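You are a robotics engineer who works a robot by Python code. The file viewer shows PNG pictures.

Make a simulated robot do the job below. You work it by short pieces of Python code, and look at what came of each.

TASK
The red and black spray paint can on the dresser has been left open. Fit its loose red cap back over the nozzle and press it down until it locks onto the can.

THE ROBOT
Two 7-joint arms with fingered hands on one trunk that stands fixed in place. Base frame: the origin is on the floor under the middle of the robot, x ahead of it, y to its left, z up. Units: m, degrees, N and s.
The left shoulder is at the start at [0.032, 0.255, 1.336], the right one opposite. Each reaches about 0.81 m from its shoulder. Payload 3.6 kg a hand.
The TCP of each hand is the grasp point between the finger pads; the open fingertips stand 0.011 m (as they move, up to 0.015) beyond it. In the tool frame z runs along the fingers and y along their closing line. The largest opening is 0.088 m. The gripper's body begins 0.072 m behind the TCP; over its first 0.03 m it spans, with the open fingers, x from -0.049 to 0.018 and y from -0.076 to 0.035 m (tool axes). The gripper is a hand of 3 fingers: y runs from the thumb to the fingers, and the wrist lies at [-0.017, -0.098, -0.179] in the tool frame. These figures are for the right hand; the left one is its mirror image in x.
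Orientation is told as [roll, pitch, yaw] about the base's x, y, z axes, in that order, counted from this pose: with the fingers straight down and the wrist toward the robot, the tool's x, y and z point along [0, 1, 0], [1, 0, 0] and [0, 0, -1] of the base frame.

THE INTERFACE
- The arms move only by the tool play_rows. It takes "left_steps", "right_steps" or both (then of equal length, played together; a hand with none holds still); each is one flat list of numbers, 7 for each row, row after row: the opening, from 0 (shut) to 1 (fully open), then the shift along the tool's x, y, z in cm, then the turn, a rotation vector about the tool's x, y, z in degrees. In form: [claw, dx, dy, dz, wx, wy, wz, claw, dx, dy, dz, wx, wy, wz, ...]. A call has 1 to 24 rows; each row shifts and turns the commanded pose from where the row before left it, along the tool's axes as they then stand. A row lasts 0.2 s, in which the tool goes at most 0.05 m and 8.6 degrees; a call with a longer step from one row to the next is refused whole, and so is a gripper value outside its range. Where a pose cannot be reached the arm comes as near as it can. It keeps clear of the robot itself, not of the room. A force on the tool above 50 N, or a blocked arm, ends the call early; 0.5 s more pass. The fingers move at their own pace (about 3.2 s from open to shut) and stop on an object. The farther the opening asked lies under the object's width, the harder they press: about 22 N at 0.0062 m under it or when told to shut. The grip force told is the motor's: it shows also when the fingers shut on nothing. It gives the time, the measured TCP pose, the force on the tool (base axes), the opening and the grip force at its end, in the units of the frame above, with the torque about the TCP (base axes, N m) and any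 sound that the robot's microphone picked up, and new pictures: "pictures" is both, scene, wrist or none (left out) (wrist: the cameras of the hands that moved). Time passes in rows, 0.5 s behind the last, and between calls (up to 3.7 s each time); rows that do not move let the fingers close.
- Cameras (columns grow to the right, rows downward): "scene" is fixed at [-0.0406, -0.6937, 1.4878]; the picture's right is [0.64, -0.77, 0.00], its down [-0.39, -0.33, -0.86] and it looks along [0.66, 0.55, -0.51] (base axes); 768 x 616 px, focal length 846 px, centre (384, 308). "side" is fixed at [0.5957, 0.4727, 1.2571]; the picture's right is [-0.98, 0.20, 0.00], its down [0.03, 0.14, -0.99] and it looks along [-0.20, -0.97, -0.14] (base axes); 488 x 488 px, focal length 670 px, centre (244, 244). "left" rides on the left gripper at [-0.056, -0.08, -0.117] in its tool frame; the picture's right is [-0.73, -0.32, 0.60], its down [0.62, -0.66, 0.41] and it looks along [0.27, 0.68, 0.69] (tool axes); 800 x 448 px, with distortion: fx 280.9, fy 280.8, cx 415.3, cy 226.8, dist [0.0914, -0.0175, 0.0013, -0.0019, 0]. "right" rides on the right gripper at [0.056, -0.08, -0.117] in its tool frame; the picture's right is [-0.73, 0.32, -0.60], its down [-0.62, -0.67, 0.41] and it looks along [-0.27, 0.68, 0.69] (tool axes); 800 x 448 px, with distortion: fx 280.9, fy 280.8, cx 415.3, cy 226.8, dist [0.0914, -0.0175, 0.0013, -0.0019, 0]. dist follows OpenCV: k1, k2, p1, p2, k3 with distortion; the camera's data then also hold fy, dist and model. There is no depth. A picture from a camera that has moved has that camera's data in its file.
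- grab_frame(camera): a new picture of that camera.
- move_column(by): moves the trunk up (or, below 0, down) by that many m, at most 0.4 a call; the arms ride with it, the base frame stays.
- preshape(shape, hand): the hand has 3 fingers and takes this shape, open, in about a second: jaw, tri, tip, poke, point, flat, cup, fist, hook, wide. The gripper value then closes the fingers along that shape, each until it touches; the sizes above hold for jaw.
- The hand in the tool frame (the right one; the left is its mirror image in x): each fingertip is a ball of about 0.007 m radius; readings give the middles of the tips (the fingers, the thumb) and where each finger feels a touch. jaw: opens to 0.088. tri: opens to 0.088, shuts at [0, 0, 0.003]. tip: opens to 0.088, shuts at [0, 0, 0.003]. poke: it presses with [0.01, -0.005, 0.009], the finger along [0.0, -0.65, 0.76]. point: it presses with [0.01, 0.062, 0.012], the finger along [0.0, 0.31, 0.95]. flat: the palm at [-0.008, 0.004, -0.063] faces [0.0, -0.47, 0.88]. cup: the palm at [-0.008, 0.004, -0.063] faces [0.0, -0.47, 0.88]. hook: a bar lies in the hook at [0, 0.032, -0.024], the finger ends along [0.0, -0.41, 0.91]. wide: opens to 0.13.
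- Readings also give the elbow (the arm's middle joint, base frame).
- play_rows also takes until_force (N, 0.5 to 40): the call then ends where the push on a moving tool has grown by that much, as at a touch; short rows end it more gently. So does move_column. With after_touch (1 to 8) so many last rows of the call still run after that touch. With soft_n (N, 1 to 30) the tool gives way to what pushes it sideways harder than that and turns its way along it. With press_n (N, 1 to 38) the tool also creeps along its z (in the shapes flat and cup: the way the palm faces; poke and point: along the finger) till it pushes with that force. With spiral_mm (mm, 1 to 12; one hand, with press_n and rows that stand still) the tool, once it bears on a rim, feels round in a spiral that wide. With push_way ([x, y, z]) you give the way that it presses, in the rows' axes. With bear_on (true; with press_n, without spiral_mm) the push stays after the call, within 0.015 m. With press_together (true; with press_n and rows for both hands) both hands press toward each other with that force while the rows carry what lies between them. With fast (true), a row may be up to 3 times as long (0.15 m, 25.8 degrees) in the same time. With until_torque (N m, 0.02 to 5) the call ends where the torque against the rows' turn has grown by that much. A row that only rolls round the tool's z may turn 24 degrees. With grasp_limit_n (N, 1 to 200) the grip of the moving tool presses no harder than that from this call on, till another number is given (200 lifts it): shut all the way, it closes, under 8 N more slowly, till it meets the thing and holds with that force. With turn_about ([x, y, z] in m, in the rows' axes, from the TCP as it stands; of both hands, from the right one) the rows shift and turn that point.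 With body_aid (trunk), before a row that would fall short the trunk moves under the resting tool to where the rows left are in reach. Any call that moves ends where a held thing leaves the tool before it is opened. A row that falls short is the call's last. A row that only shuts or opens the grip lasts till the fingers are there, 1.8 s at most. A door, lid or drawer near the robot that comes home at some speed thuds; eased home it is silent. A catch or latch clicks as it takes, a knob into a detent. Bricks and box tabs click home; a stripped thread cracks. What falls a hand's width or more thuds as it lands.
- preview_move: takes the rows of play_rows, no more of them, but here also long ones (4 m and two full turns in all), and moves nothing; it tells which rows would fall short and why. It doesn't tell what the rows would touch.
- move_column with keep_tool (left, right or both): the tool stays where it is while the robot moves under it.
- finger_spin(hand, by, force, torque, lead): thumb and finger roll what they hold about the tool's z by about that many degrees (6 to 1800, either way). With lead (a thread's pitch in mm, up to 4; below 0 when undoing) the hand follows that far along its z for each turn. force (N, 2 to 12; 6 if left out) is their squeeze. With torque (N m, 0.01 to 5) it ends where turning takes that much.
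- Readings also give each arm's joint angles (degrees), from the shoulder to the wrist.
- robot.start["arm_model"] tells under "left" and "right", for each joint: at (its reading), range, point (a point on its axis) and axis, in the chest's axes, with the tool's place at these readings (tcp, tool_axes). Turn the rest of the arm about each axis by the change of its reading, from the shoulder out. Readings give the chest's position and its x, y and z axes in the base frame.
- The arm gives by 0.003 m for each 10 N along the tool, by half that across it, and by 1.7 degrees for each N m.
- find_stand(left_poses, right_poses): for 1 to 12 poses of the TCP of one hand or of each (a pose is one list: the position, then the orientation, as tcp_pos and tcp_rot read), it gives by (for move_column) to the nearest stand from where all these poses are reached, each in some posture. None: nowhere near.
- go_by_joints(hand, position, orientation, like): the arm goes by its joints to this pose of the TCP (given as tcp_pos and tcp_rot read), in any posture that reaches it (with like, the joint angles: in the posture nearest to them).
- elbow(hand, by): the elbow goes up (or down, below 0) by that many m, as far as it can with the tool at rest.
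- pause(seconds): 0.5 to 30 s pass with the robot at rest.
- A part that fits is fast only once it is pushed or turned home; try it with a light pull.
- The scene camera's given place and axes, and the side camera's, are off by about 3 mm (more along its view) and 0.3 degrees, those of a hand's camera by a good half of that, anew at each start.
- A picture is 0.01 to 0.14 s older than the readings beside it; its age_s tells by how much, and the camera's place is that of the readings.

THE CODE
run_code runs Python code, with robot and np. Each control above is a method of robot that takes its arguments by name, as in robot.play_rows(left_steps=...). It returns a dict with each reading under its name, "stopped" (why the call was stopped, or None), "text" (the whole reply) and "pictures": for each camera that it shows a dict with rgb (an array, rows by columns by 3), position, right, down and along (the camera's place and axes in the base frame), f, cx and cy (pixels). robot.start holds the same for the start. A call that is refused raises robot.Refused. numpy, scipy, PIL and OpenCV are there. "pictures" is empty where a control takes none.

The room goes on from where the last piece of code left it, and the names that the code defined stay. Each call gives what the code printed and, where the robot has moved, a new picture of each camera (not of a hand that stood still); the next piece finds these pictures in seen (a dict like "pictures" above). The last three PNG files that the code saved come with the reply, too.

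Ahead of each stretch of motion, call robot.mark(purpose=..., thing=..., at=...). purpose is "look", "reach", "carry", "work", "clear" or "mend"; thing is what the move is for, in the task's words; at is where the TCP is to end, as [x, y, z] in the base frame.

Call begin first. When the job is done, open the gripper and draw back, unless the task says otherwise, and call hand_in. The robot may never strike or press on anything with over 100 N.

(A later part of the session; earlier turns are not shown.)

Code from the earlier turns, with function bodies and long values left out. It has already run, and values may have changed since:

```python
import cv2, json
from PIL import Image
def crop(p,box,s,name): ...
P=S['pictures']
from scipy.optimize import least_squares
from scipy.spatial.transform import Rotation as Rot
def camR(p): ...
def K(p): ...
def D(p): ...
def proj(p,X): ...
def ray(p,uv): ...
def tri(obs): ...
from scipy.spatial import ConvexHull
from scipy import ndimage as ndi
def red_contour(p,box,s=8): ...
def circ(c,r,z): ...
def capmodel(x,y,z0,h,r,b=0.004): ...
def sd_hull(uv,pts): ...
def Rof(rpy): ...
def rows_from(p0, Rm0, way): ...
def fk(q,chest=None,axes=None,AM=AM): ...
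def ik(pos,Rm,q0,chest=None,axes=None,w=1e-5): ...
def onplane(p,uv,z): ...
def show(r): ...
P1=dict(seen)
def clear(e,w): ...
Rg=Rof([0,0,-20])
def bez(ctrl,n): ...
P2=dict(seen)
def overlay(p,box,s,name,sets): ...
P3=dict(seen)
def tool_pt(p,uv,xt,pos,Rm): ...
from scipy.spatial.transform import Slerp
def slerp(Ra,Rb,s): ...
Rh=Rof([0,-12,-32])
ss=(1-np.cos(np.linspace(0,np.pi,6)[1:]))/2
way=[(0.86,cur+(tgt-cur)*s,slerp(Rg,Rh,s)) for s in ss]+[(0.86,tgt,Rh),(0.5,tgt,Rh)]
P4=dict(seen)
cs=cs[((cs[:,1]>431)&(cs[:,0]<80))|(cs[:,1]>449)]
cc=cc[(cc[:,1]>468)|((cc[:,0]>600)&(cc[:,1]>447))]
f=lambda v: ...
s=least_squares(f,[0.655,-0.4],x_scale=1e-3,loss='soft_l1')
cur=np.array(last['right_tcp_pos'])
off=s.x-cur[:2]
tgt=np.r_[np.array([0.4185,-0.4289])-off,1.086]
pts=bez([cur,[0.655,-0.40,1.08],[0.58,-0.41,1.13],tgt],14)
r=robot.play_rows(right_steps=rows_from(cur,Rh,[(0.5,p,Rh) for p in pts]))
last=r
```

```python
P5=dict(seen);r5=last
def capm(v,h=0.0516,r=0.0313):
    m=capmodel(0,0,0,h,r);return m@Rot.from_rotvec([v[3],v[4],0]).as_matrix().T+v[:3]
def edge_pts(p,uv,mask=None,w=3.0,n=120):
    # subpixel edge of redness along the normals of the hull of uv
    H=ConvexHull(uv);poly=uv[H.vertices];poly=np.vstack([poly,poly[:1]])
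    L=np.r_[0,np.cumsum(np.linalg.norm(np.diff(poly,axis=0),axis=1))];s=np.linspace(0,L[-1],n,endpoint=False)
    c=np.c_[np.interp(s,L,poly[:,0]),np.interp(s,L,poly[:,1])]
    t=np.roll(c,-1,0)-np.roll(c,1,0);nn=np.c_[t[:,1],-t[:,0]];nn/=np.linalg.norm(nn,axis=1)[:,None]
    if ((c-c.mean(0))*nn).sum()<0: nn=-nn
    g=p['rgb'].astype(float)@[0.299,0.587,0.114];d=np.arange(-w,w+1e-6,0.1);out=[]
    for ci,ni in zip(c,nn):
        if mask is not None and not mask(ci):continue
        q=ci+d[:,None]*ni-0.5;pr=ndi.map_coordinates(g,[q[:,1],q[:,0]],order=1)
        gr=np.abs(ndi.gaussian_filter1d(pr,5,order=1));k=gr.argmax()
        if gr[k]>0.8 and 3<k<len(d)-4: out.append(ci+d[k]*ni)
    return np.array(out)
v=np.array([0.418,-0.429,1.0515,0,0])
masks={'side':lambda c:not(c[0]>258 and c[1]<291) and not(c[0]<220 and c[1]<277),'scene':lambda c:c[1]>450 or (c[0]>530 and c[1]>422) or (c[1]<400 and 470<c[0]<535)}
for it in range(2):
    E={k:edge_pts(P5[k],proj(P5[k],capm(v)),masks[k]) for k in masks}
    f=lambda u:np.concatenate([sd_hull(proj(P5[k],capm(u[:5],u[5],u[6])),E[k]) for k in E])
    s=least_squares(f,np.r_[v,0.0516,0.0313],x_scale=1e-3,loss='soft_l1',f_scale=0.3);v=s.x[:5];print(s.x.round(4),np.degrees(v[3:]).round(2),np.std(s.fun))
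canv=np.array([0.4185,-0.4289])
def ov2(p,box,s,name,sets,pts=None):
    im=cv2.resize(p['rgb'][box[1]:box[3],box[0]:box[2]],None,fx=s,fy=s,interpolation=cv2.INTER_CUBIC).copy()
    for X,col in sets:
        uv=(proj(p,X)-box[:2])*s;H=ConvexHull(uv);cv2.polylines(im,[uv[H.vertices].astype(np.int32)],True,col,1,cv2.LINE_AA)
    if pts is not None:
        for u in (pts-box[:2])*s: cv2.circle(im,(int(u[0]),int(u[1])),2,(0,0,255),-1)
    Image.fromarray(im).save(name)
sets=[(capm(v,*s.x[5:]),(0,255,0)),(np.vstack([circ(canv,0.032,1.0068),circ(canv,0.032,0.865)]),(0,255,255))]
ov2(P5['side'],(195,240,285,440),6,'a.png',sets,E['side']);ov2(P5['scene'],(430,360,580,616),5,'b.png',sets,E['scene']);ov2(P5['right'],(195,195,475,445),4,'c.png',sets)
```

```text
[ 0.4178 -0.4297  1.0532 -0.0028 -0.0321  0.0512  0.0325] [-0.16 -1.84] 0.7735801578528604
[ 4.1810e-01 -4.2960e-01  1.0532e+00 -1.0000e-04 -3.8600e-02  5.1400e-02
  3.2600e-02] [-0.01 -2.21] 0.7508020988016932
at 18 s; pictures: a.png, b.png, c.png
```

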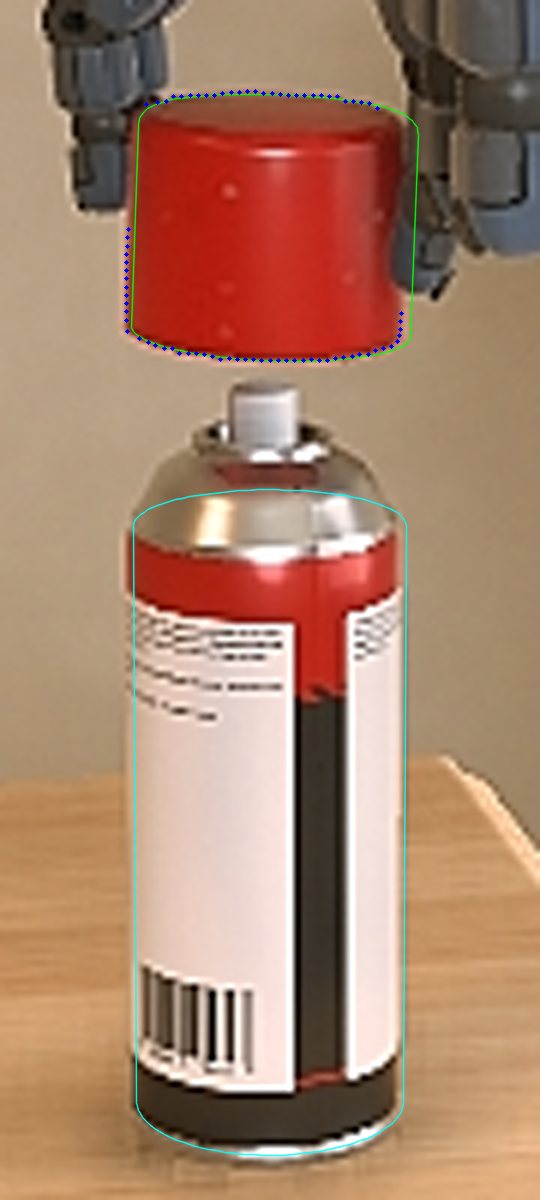

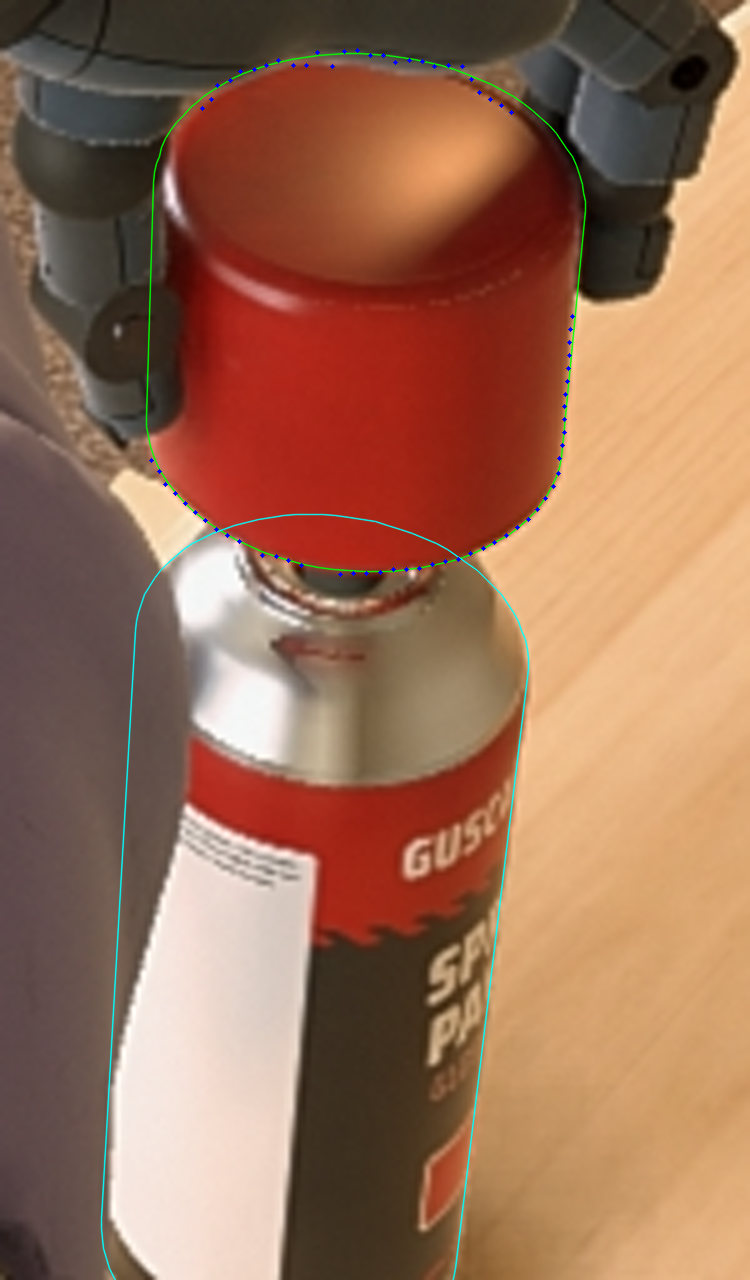

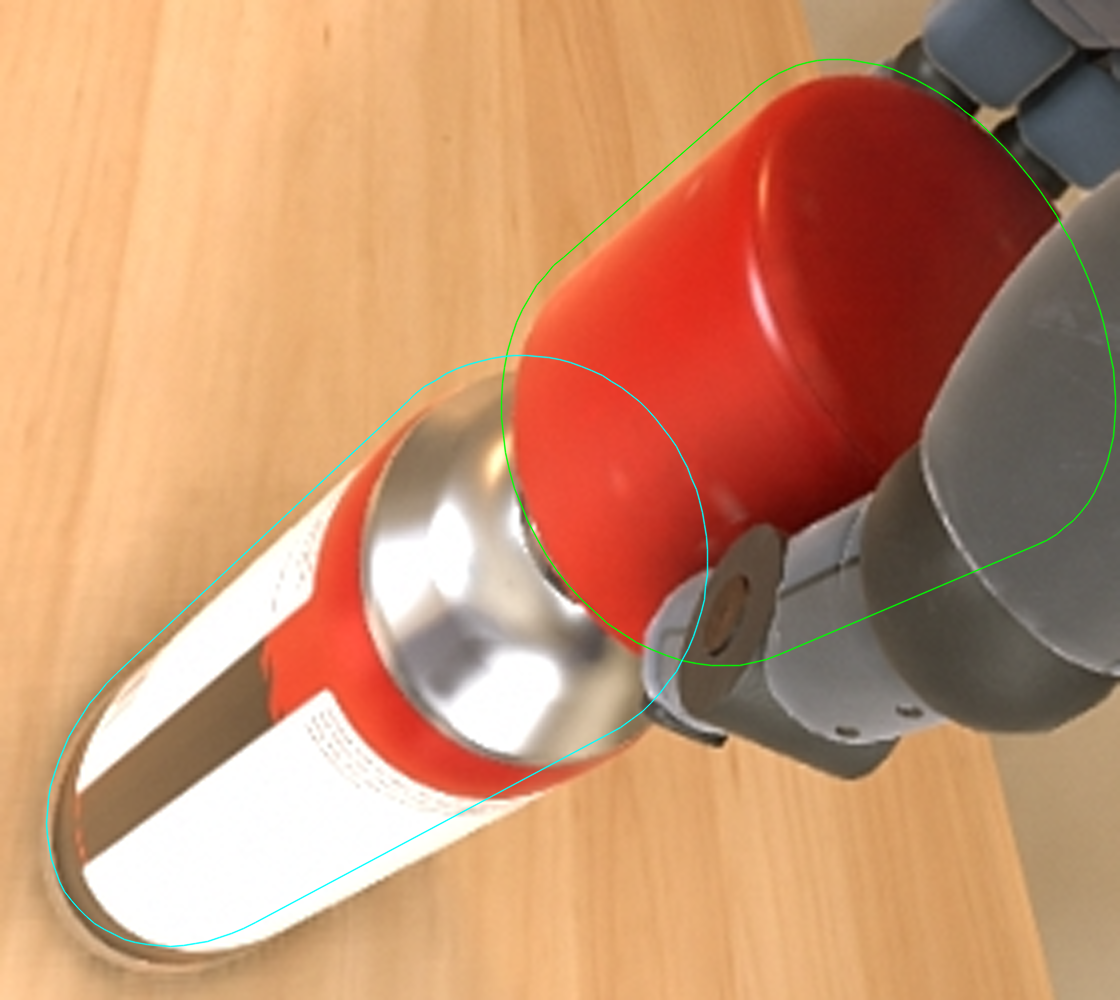

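```python
def adj(p,d):
    q=dict(p);Rc=camR(p);q['position']=p['position']+Rc.T@d[:3];Rn=Rot.from_rotvec(d[3:]).as_matrix()@Rc
    q['right'],q['down'],q['along']=Rn;return q
def canm(x,y,z0,z1,r): return np.vstack([circ((x,y),r,z0),circ((x,y),r,z1)])
def unpack(u):
    return dict(side=u[0:6],scene=u[6:12],right=u[12:18]),u[18:]
def models(g):
    zt,h,r,x0,y0,x3,y3,cx,cy,zs,cr=g[:11]
    return {'c0':capm(np.array([x0,y0,zt,0,0]),h,r),'c3':capm(np.array([x3,y3,zt,0,0]),h,r),'c5':capm(g[11:16],h,r),'can':canm(cx,cy,zt,zs,cr),'ring':circ((cx,cy),cr,zs)}
OB=[(P,'side','c0',None),(P,'scene','c0',None),(P,'right','c0',None),(P1,'right','c0',None),
 (P2,'right','c0',lambda c:not(c[0]+c[1]>700 and c[1]>315)),
 (P3,'right','c3',lambda c:(c[0]<358) or (c[1]<240 and c[0]<408)),
 (P3,'side','c3',lambda c:c[1]>437),(P3,'scene','c3',lambda c:c[1]>467 or (c[0]>600 and c[1]>446)),
 (P5,'side','c5',lambda c:not(c[0]>258 and c[1]<291) and not(c[0]<222 and c[1]<277)),
 (P5,'scene','c5',lambda c:(c[1]>452 and not 476<c[0]<520) or (c[0]>530 and c[1]>424)),
 (P5,'right','c5',lambda c:(c[0]<353) or (c[1]<240 and c[0]<408)),
 (P,'side','can',lambda c:332<c[1]<420 and abs(c[0]-239)>19),(P5,'side','can',lambda c:332<c[1]<420 and abs(c[0]-239)>19),
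 (P,'scene','can',lambda c:500<c[1]<612),
 (P5,'right','can',lambda c:(225<c[0]<297 and c[1]<370) or (265<c[0]<345 and c[1]>380)),
 (P,'scene','ring',lambda c:c[1]>500),(P,'side','ring',lambda c:c[1]>330),(P5,'right','ring',lambda c:(c[0]<295 and c[1]>310) or (c[1]>368 and c[0]<335)),
 (P,'right','ring',lambda c:(c[0]<292 and c[1]>240) or (c[1]>268 and c[0]<328))]
u=np.r_[np.zeros(18),0.8605,0.0515,0.032,0.6525,-0.4006,0.6576,-0.4021,0.4185,-0.4289,1.0068,0.0323,0.4185,-0.4295,1.053,0,-0.02]
sig=np.r_[[.003,.003,.005],[.006]*3,[.003,.003,.005],[.006]*3,[.002,.002,.003],[.004]*3]
for it,w in enumerate([5,3.5,2.5,2]):
    cams,g=unpack(u);M=models(g)
    EE=[edge_pts(Pk[k],proj(adj(Pk[k],cams[k]),M[m]),mk,w=w if k=='right' else min(w,2.5)) for Pk,k,m,mk in OB]
    def f(u,split=False):
        cams,g=unpack(u);M=models(g)
        rs=[sd_hull(proj(adj(Pk[k],cams[k]),M[m]),e) for (Pk,k,m,mk),e in zip(OB,EE)]
        return rs if split else np.r_[np.concatenate(rs),u[:18]/sig]
    s=least_squares(f,u,x_scale=1e-3,loss='soft_l1',f_scale=0.5,max_nfev=25);u=s.x
    g=u[18:];print(g[:11].round(4),'cap',g[11:14].round(4),np.degrees(g[14:]).round(2),'cap-can mm',((g[11:13]-g[7:9])*1000).round(2))
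print([(k,m,len(x),round(float(np.sqrt(np.mean(x**2))),2)) for (Pk,k,m,mk),x in zip(OB,f(u,True))]);print((u[:18]/sig).round(1))
cams,g=unpack(u);M=models(g);sets=[(M['c5'],(0,255,0)),(M['can'],(0,255,255))]
ov2(adj(P5['side'],cams['side']),(195,240,285,350),8,'a.png',sets);ov2(adj(P5['scene'],cams['scene']),(430,360,580,540),5,'b.png',sets);ov2(adj(P5['right'],cams['right']),(195,195,475,445),4,'c.png',sets)
```

```text
[ 0.8643  0.0516  0.032   0.6476 -0.3974  0.6524 -0.3994  0.414  -0.4274
  1.0094  0.032 ] cap [ 0.4133 -0.4278  1.0551] [-0.8  -2.83] cap-can mm [-0.75 -0.38]
[ 0.864   0.0517  0.0321  0.6474 -0.3966  0.6522 -0.3985  0.4136 -0.4268
  1.0096  0.0321] cap [ 0.4127 -0.4269  1.0549] [-0.59 -2.73] cap-can mm [-0.83 -0.02]
[ 0.8635  0.0517  0.0321  0.6475 -0.3962  0.6523 -0.3982  0.4134 -0.4264
  1.0093  0.0321] cap [ 0.4127 -0.4265  1.0546] [-0.55 -2.56] cap-can mm [-0.69 -0.07]
[ 0.8627  0.0517  0.0321  0.6474 -0.3964  0.6523 -0.3983  0.4135 -0.4265
  1.0086  0.0321] cap [ 0.4128 -0.4266  1.0541] [-0.48 -2.52] cap-can mm [-0.68 -0.09]
[('side', 'c0', 120, 0.27), ('scene', 'c0', 118, 0.23), ('right', 'c0', 119, 0.33), ('right', 'c0', 113, 0.48), ('right', 'c0', 63, 0.6), ('right', 'c3', 44, 0.62), ('side', 'c3', 53, 0.3), ('scene', 'c3', 45, 0.45), ('side', 'c5', 77, 0.25), ('scene', 'c5', 31, 0.45), ('right', 'c5', 43, 0.54), ('side', 'can', 71, 0.59), ('side', 'can', 71, 0.59), ('scene', 'can', 60, 0.6), ('right', 'can', 46, 0.59), ('scene', 'ring', 48, 0.78), ('side', 'ring', 48, 0.87), ('right', 'ring', 42, 0.57), ('right', 'ring', 43, 0.68)]
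[ 3.7  0.1 -0.8 -0.2  0.6 -0.8 -1.3 -0.6 -1.4  0.4  1.   2.2 -0.9  1.3
 -1.6 -2.3  0.1 -0.1]
at 18 s; pictures: a.png, b.png, c.png
```

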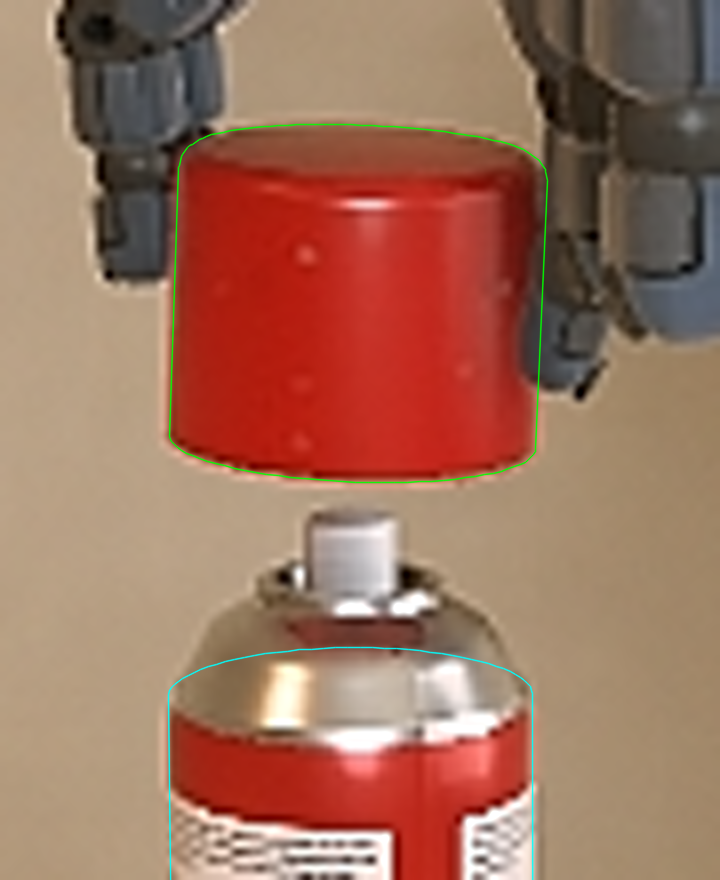

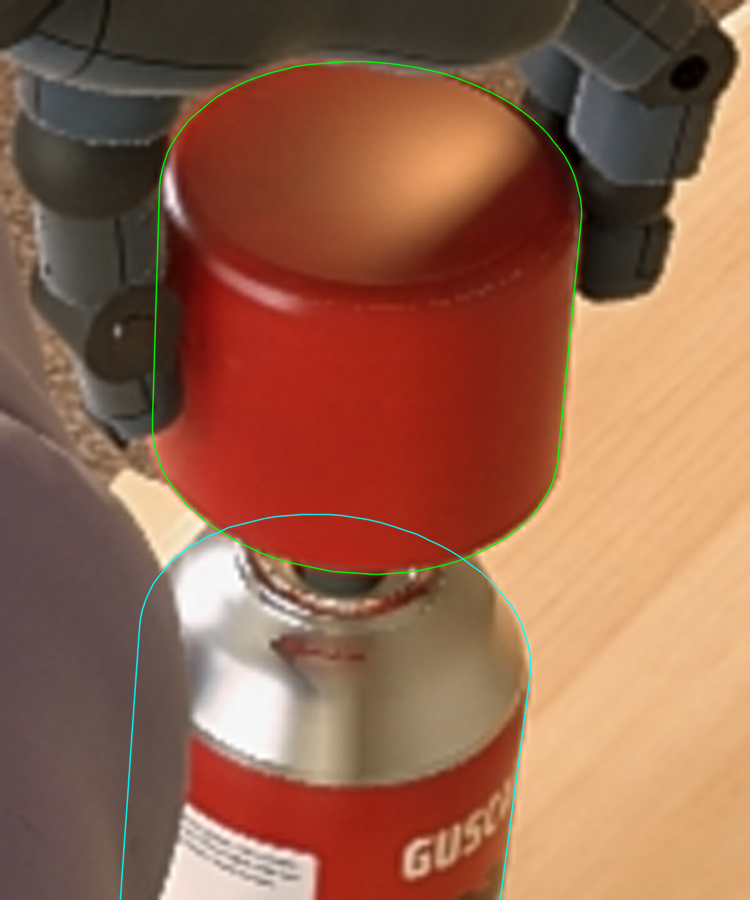

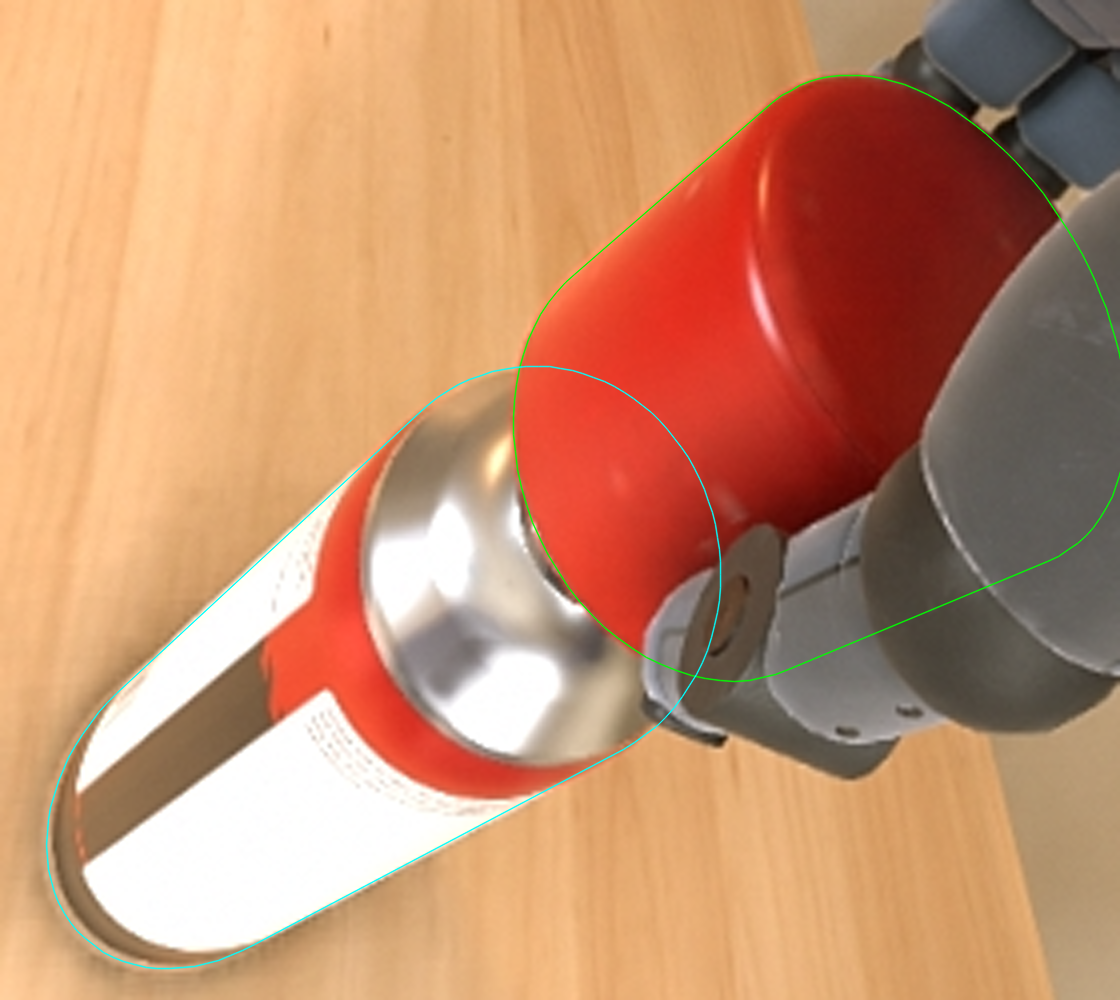

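```python
cur=np.array(last['right_tcp_pos']);Rc=Rof(last['right_tcp_rot'])
cb=cur+[0.0,0.0,-0.031]
corr=np.radians([0.8,2.3,0]);shift=np.array([0.0005,0.0001,0])
dzs=np.cumsum([3,4.5,5,5,5,5,4,3,2.5,2,1.5,1.5,1.5,1.5,1.5,1.5,1.5])/1000
way=[]
for i,dz in enumerate(dzs):
    s_=min(1,(i+1)/3);Q=Rot.from_rotvec(corr*s_).as_matrix()
    way.append((0.5,cb+Q@(cur-cb)+shift*s_-[0,0,dz],Q@Rc))
robot.mark(purpose='carry',thing='red cap',at=way[-3][1].tolist())
r=robot.play_rows(right_steps=rows_from(cur,Rc,way),until_force=4);show(r);last=r
```

```text
clock: 21.8
right_tcp_pos: [0.4167, -0.4301, 1.0405]
right_tcp_rot: [-0.5, -9.7, -32.0]
right_force: [-0.9, 0.3, -1.2]
right_torque: [-0.04, 0.01, -0.04]
right_grip_width: 0.0598
right_gripper_force: 21.8
right_shape: jaw
right_fingertips: [[0.0101, 0.0359, 0.0029], [-0.01, 0.0358, 0.0034], [-0.0009, -0.0392, 0.0028]]
right_touch: [[0.0085, 0.0327, 0.0036], [-0.008, 0.0322, 0.0032], [-0.0005, -0.0345, 0.0039]]
right_joint angles: [120.0, 88.8, -123.2, 136.1, 37.9, -78.7, 86.5]
right_elbow: [0.0839, -0.5644, 1.2348]
right joints allow a turn about the tool's z of: [90.0, -240.0]
trunk travel left (down, up): [-0.378, 0.38]
chest position: [0.0319, -0.0008, 1.2354]
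chest axes: [[0.9969, 0.0001, -0.0781], [0.0, 1.0, 0.0012], [0.0781, -0.0012, 0.9969]]
stopped in row 17 (right hand): the force on the tool changed by as much as was asked; the commanded pose now lies on the row's line, as far along as the tool got
at 22 s; pictures: scene, right, side
```

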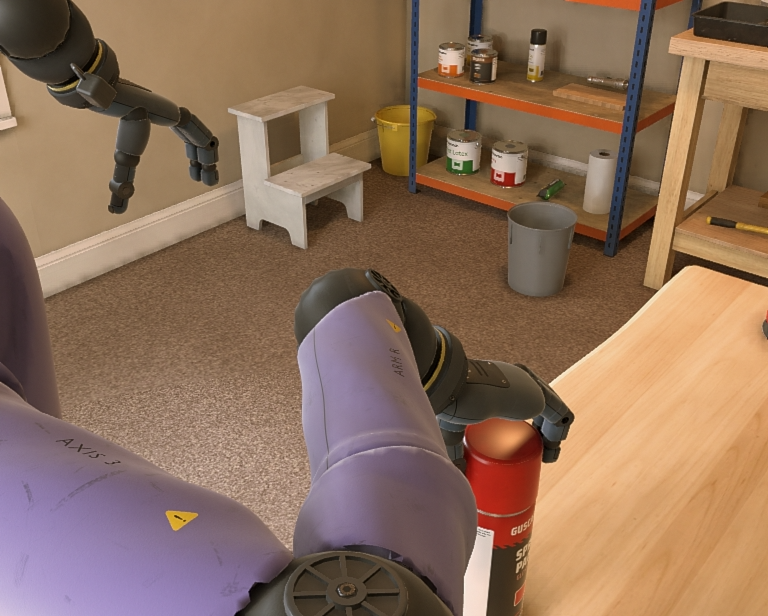

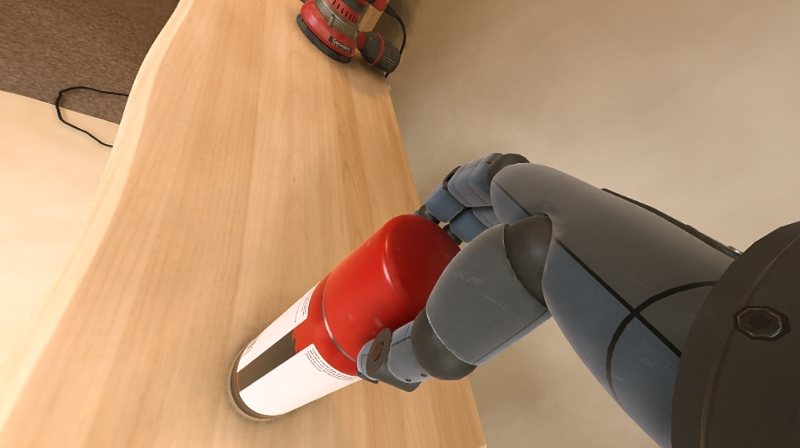

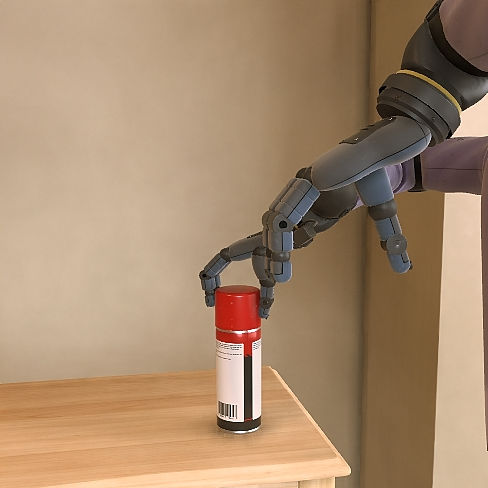

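```python
P6=dict(seen)
def zoom(Pk):
    crop(Pk['side'],(195,270,285,360),10,'a.png');crop(Pk['scene'],(445,405,575,555),7,'b.png');crop(Pk['right'],(275,200,475,400),5,'c.png')
zoom(P6)
```

```text
at 22 s; pictures: a.png, b.png, c.png
```

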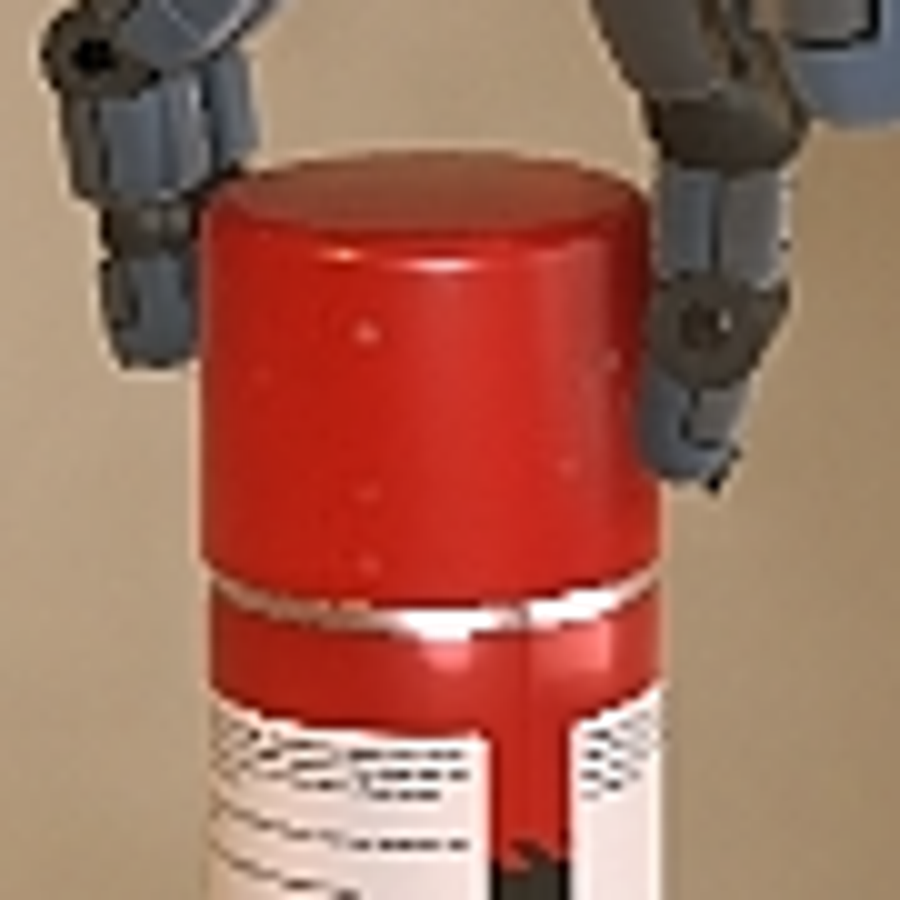

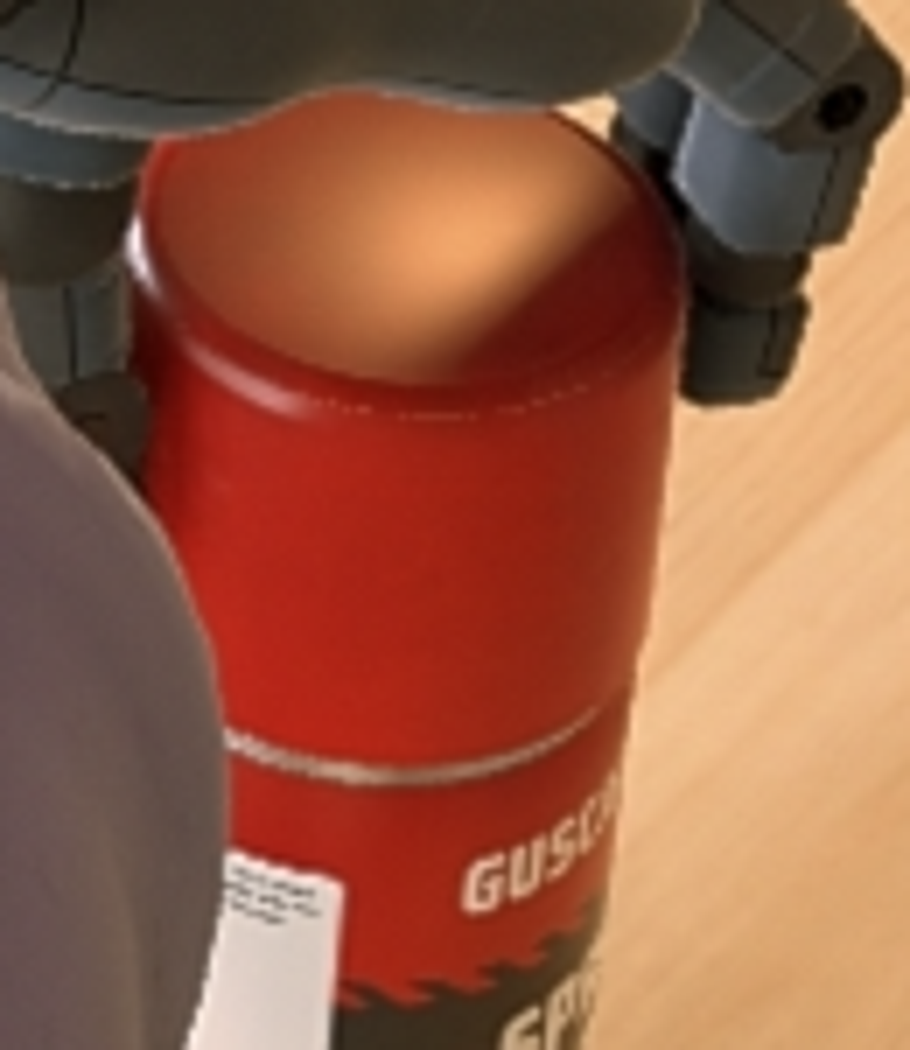

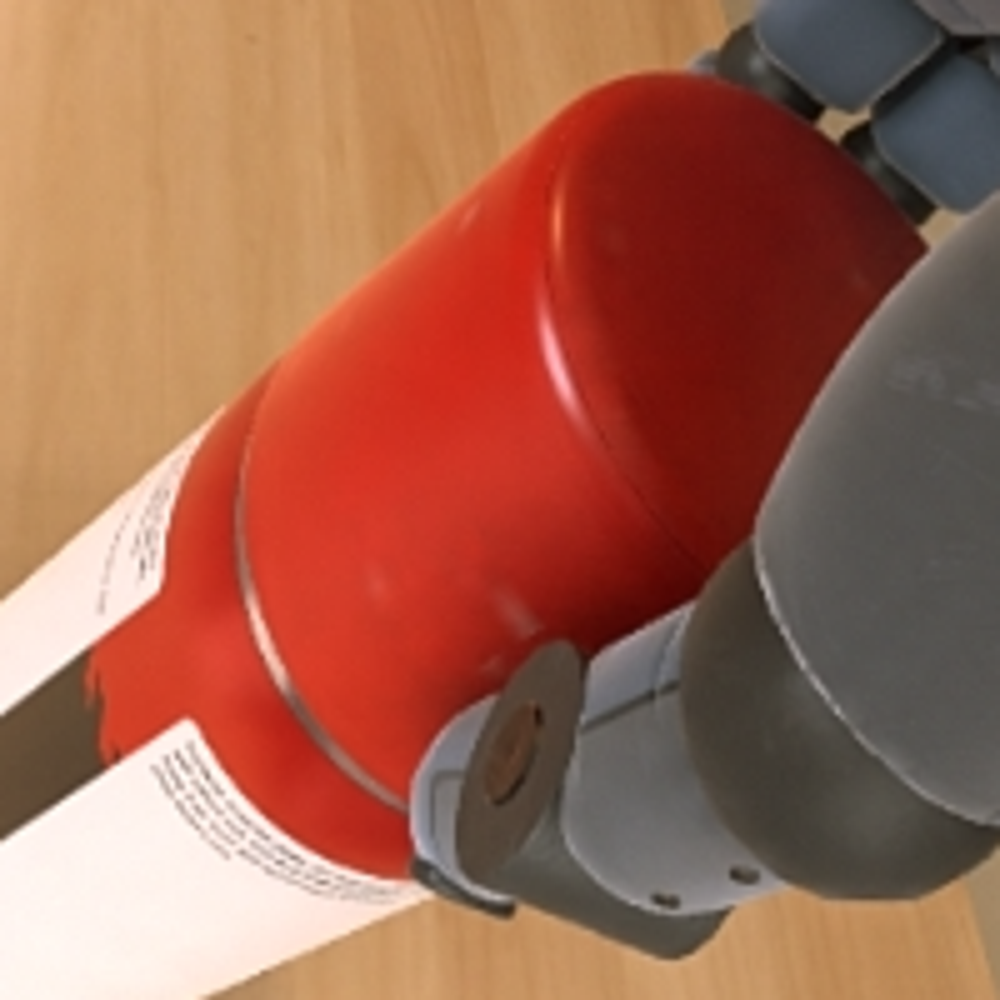

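```python
cur=np.array(last['right_tcp_pos']);Rc=Rof(last['right_tcp_rot'])
down=Rc.T@[0,0,-1.]
robot.mark(purpose='work',thing='red cap',at=(cur-[0,0,0.004]).tolist())
r=robot.play_rows(right_steps=[0.5,0,0,0,0,0,0]*8,press_n=28,push_way=down.tolist());show(r);last=r
```

```text
clock: 23.5
right_tcp_pos: [0.4188, -0.4277, 1.0358]
right_tcp_rot: [-0.4, -10.0, -32.1]
right_force: [-5.6, -0.5, 27.4]
right_mean force: [-4.76, -0.64, 20.78]
right_torque: [0.12, 0.36, -0.1]
right_grip_width: 0.0572
right_gripper_force: 21.7
right_shape: jaw
right_fingertips: [[0.0101, 0.0359, 0.0029], [-0.01, 0.0358, 0.0034], [-0.0021, -0.0395, 0.0023]]
right_touch: [[0.0085, 0.0308, 0.0027], [-0.0095, 0.0312, 0.0014], [-0.0026, -0.0336, 0.003]]
right_joint angles: [118.5, 87.9, -123.4, 135.4, 36.7, -77.9, 87.8]
right_elbow: [0.0849, -0.5684, 1.2348]
right joints allow a turn about the tool's z of: [90.0, -250.0]
trunk travel left (down, up): [-0.378, 0.38]
chest position: [0.0298, -0.0004, 1.2354]
chest axes: [[0.9971, -0.0001, -0.0757], [0.0, 1.0, -0.0003], [0.0757, 0.0003, 0.9971]]
heard: snap
at 24 s; pictures: scene, right, side
```

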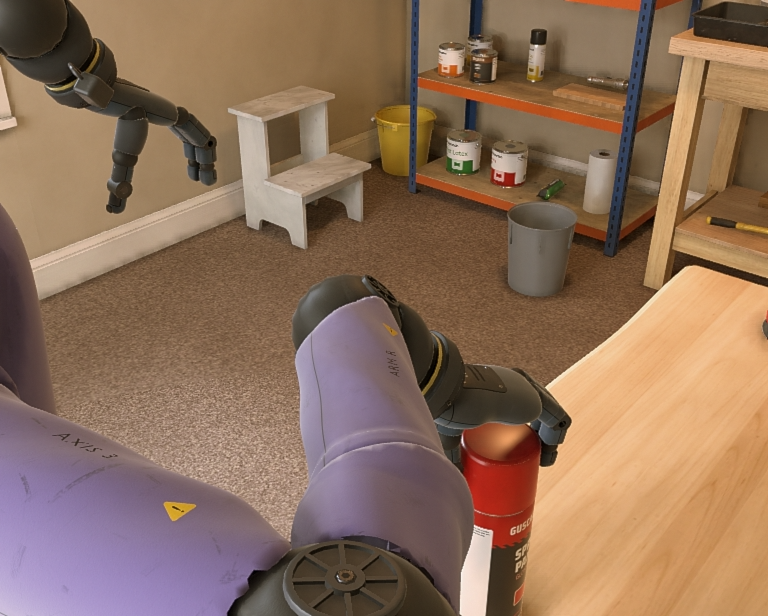

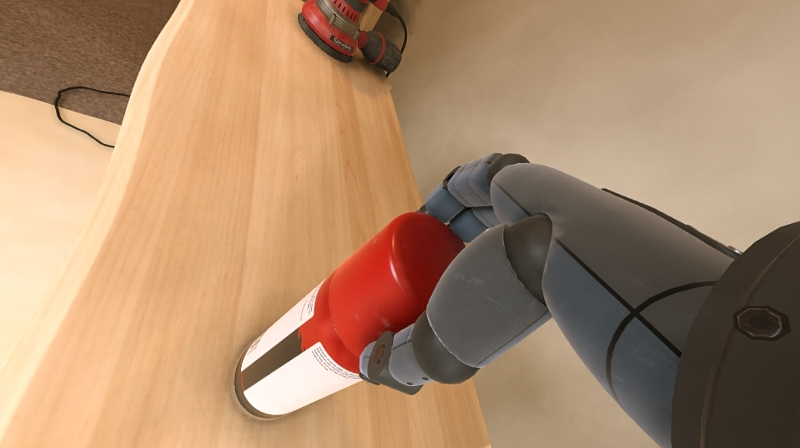

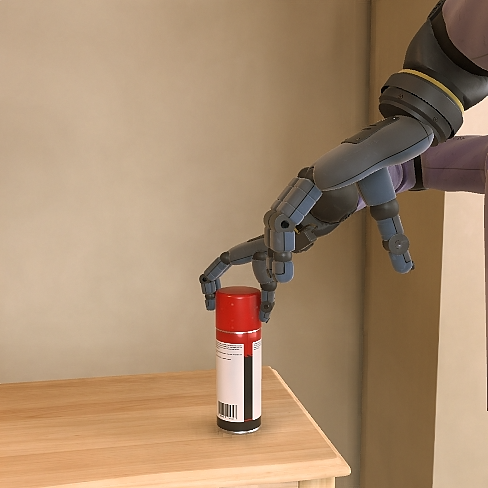

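```python
P7=dict(seen);zoom(P7)
g=robot.grab_frame(camera='right');print(g['text'] if 'text' in g else g.keys());print(P7['right']['position'],P6['right']['position'])
```

```text
taken
[ 0.3641 -0.3269  1.138 ] [ 0.3644 -0.3277  1.1438]
at 24 s; pictures: a.png, b.png, c.png
```

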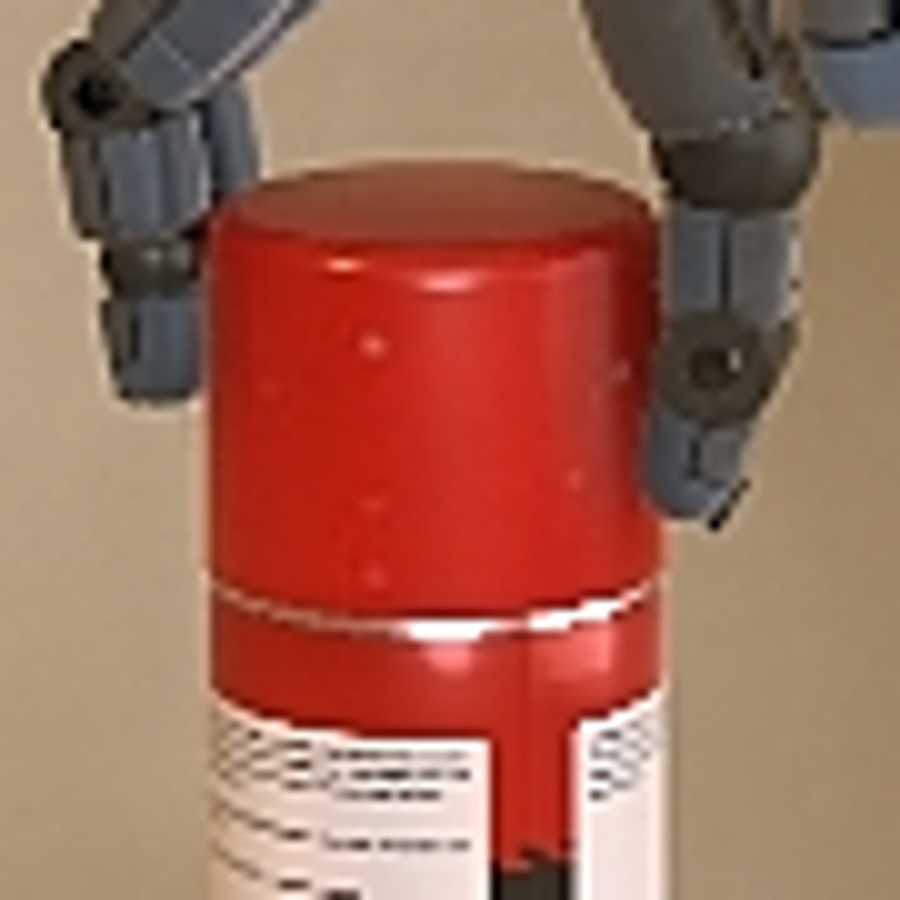

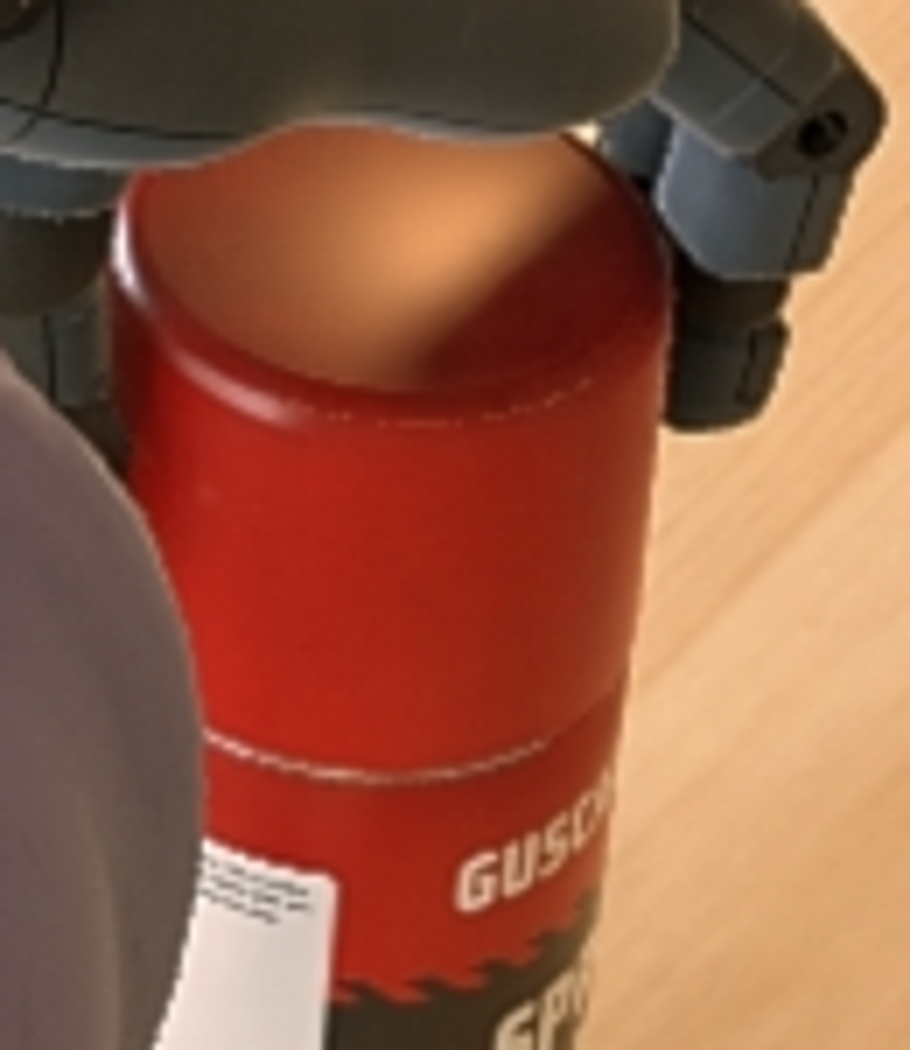

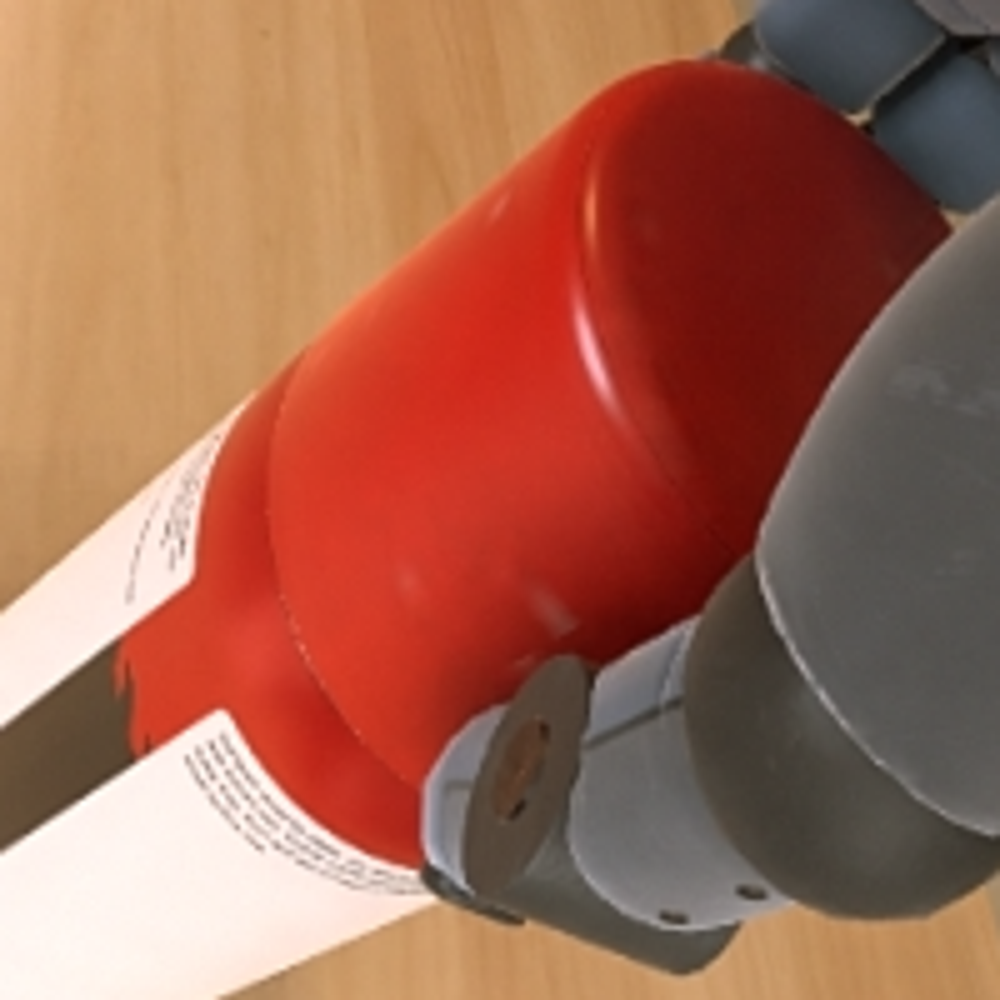

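```python
r=robot.pause(seconds=0.5);show(r);last=r
```

```text
clock: 24.0
right_tcp_pos: [0.4188, -0.4277, 1.0355]
right_tcp_rot: [-0.4, -9.7, -31.9]
right_force: [-6.0, 2.2, 25.2]
right_mean force: [-5.78, 0.15, 26.08]
right_torque: [0.12, 0.33, -0.04]
right_grip_width: 0.0572
right_gripper_force: 21.7
right_shape: jaw
right_fingertips: [[0.0101, 0.0359, 0.0029], [-0.01, 0.0358, 0.0034], [-0.001, -0.0392, 0.0022]]
right_touch: [[0.0075, 0.0316, 0.0022], [-0.0095, 0.0309, 0.0021], [-0.0023, -0.0347, 0.0033]]
right_joint angles: [118.5, 88.0, -123.3, 135.4, 36.9, -77.8, 87.6]
right_elbow: [0.0865, -0.5673, 1.2337]
trunk travel left (down, up): [-0.378, 0.38]
chest position: [0.0301, -0.0003, 1.2353]
chest axes: [[0.9971, 0.0, -0.076], [-0.0001, 1.0, -0.0004], [0.076, 0.0004, 0.9971]]
at 24 s; pictures: scene, side
```

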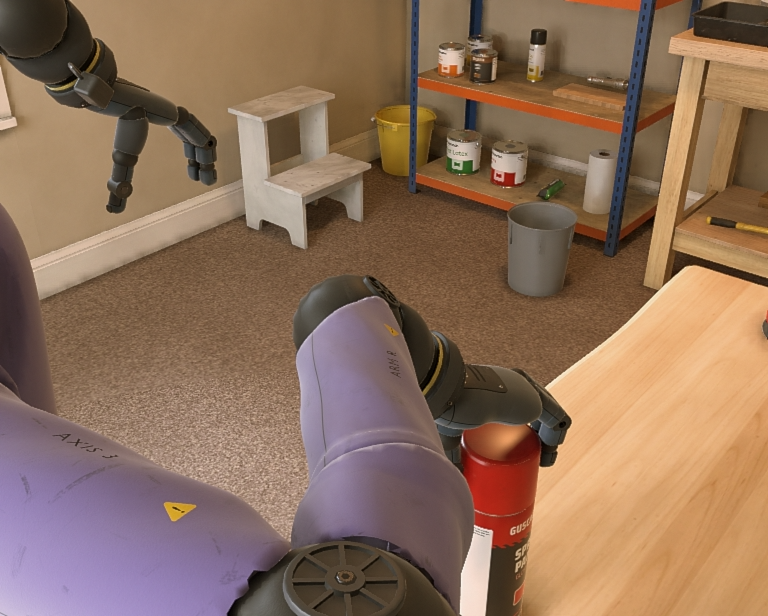

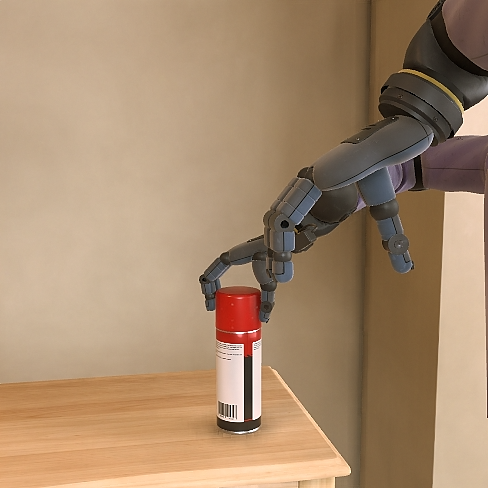

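```python
up=-down
robot.mark(purpose='work',thing='red cap',at=[0.417,-0.430,1.041])
rows=[]
for d in [0.25,0.35,0.35,0.25,0.2,0,0,0]: rows+=[0.5,*(up*d).tolist(),0,0,0]
r=robot.play_rows(right_steps=rows);show(r);last=r
```

```text
clock: 25.7
right_tcp_pos: [0.419, -0.4294, 1.038]
right_tcp_rot: [-0.6, -9.2, -31.9]
right_force: [-1.4, 0.9, 1.9]
right_mean force: [-0.79, 0.8, 1.59]
right_torque: [0.07, 0.17, 0.03]
right_grip_width: 0.0571
right_gripper_force: 22.0
right_shape: jaw
right_fingertips: [[0.0101, 0.0359, 0.0029], [-0.01, 0.0358, 0.0034], [0.0006, -0.0385, 0.0019]]
right_touch: [[0.0076, 0.0305, 0.0033], [-0.0079, 0.031, 0.0028], [0.0002, -0.0339, 0.0033]]
right_joint angles: [118.5, 88.3, -122.3, 135.7, 38.0, -78.6, 86.8]
right_elbow: [0.0905, -0.5674, 1.2331]
right joints allow a turn about the tool's z of: [90.0, -240.0]
trunk travel left (down, up): [-0.377, 0.38]
chest position: [0.0331, -0.0012, 1.2354]
chest axes: [[0.9969, 0.0001, -0.0781], [0.0, 1.0, 0.0011], [0.0781, -0.0011, 0.9969]]
at 26 s; pictures: scene, side
```

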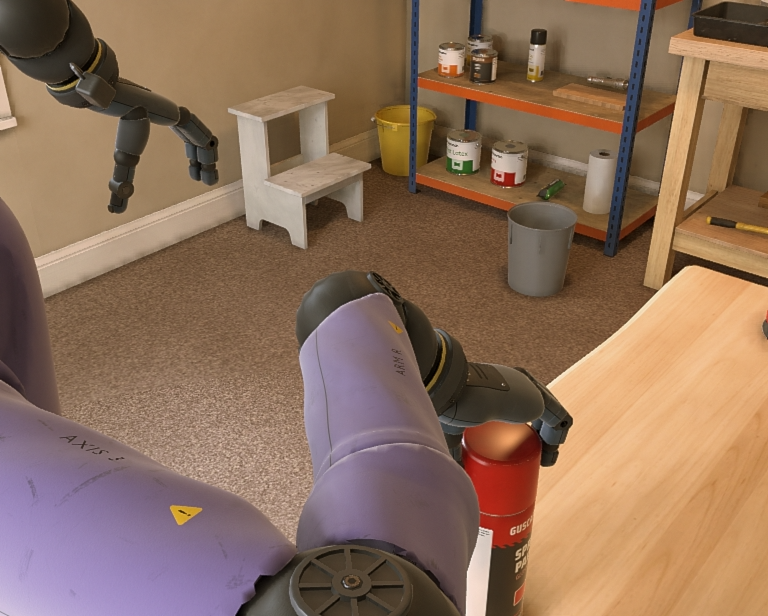

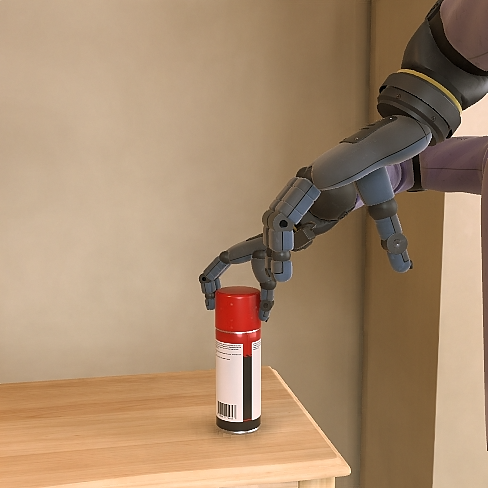

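```python
P8=dict(seen)
def strip(Ps,name):
    im=np.hstack([p['side']['rgb'][275:445,205:275] for p in Ps]);Image.fromarray(cv2.resize(im,None,fx=6,fy=6,interpolation=cv2.INTER_CUBIC)).save(name)
strip([P6,P7,P8],'a.png')
```

```text
at 26 s; pictures: a.png
```

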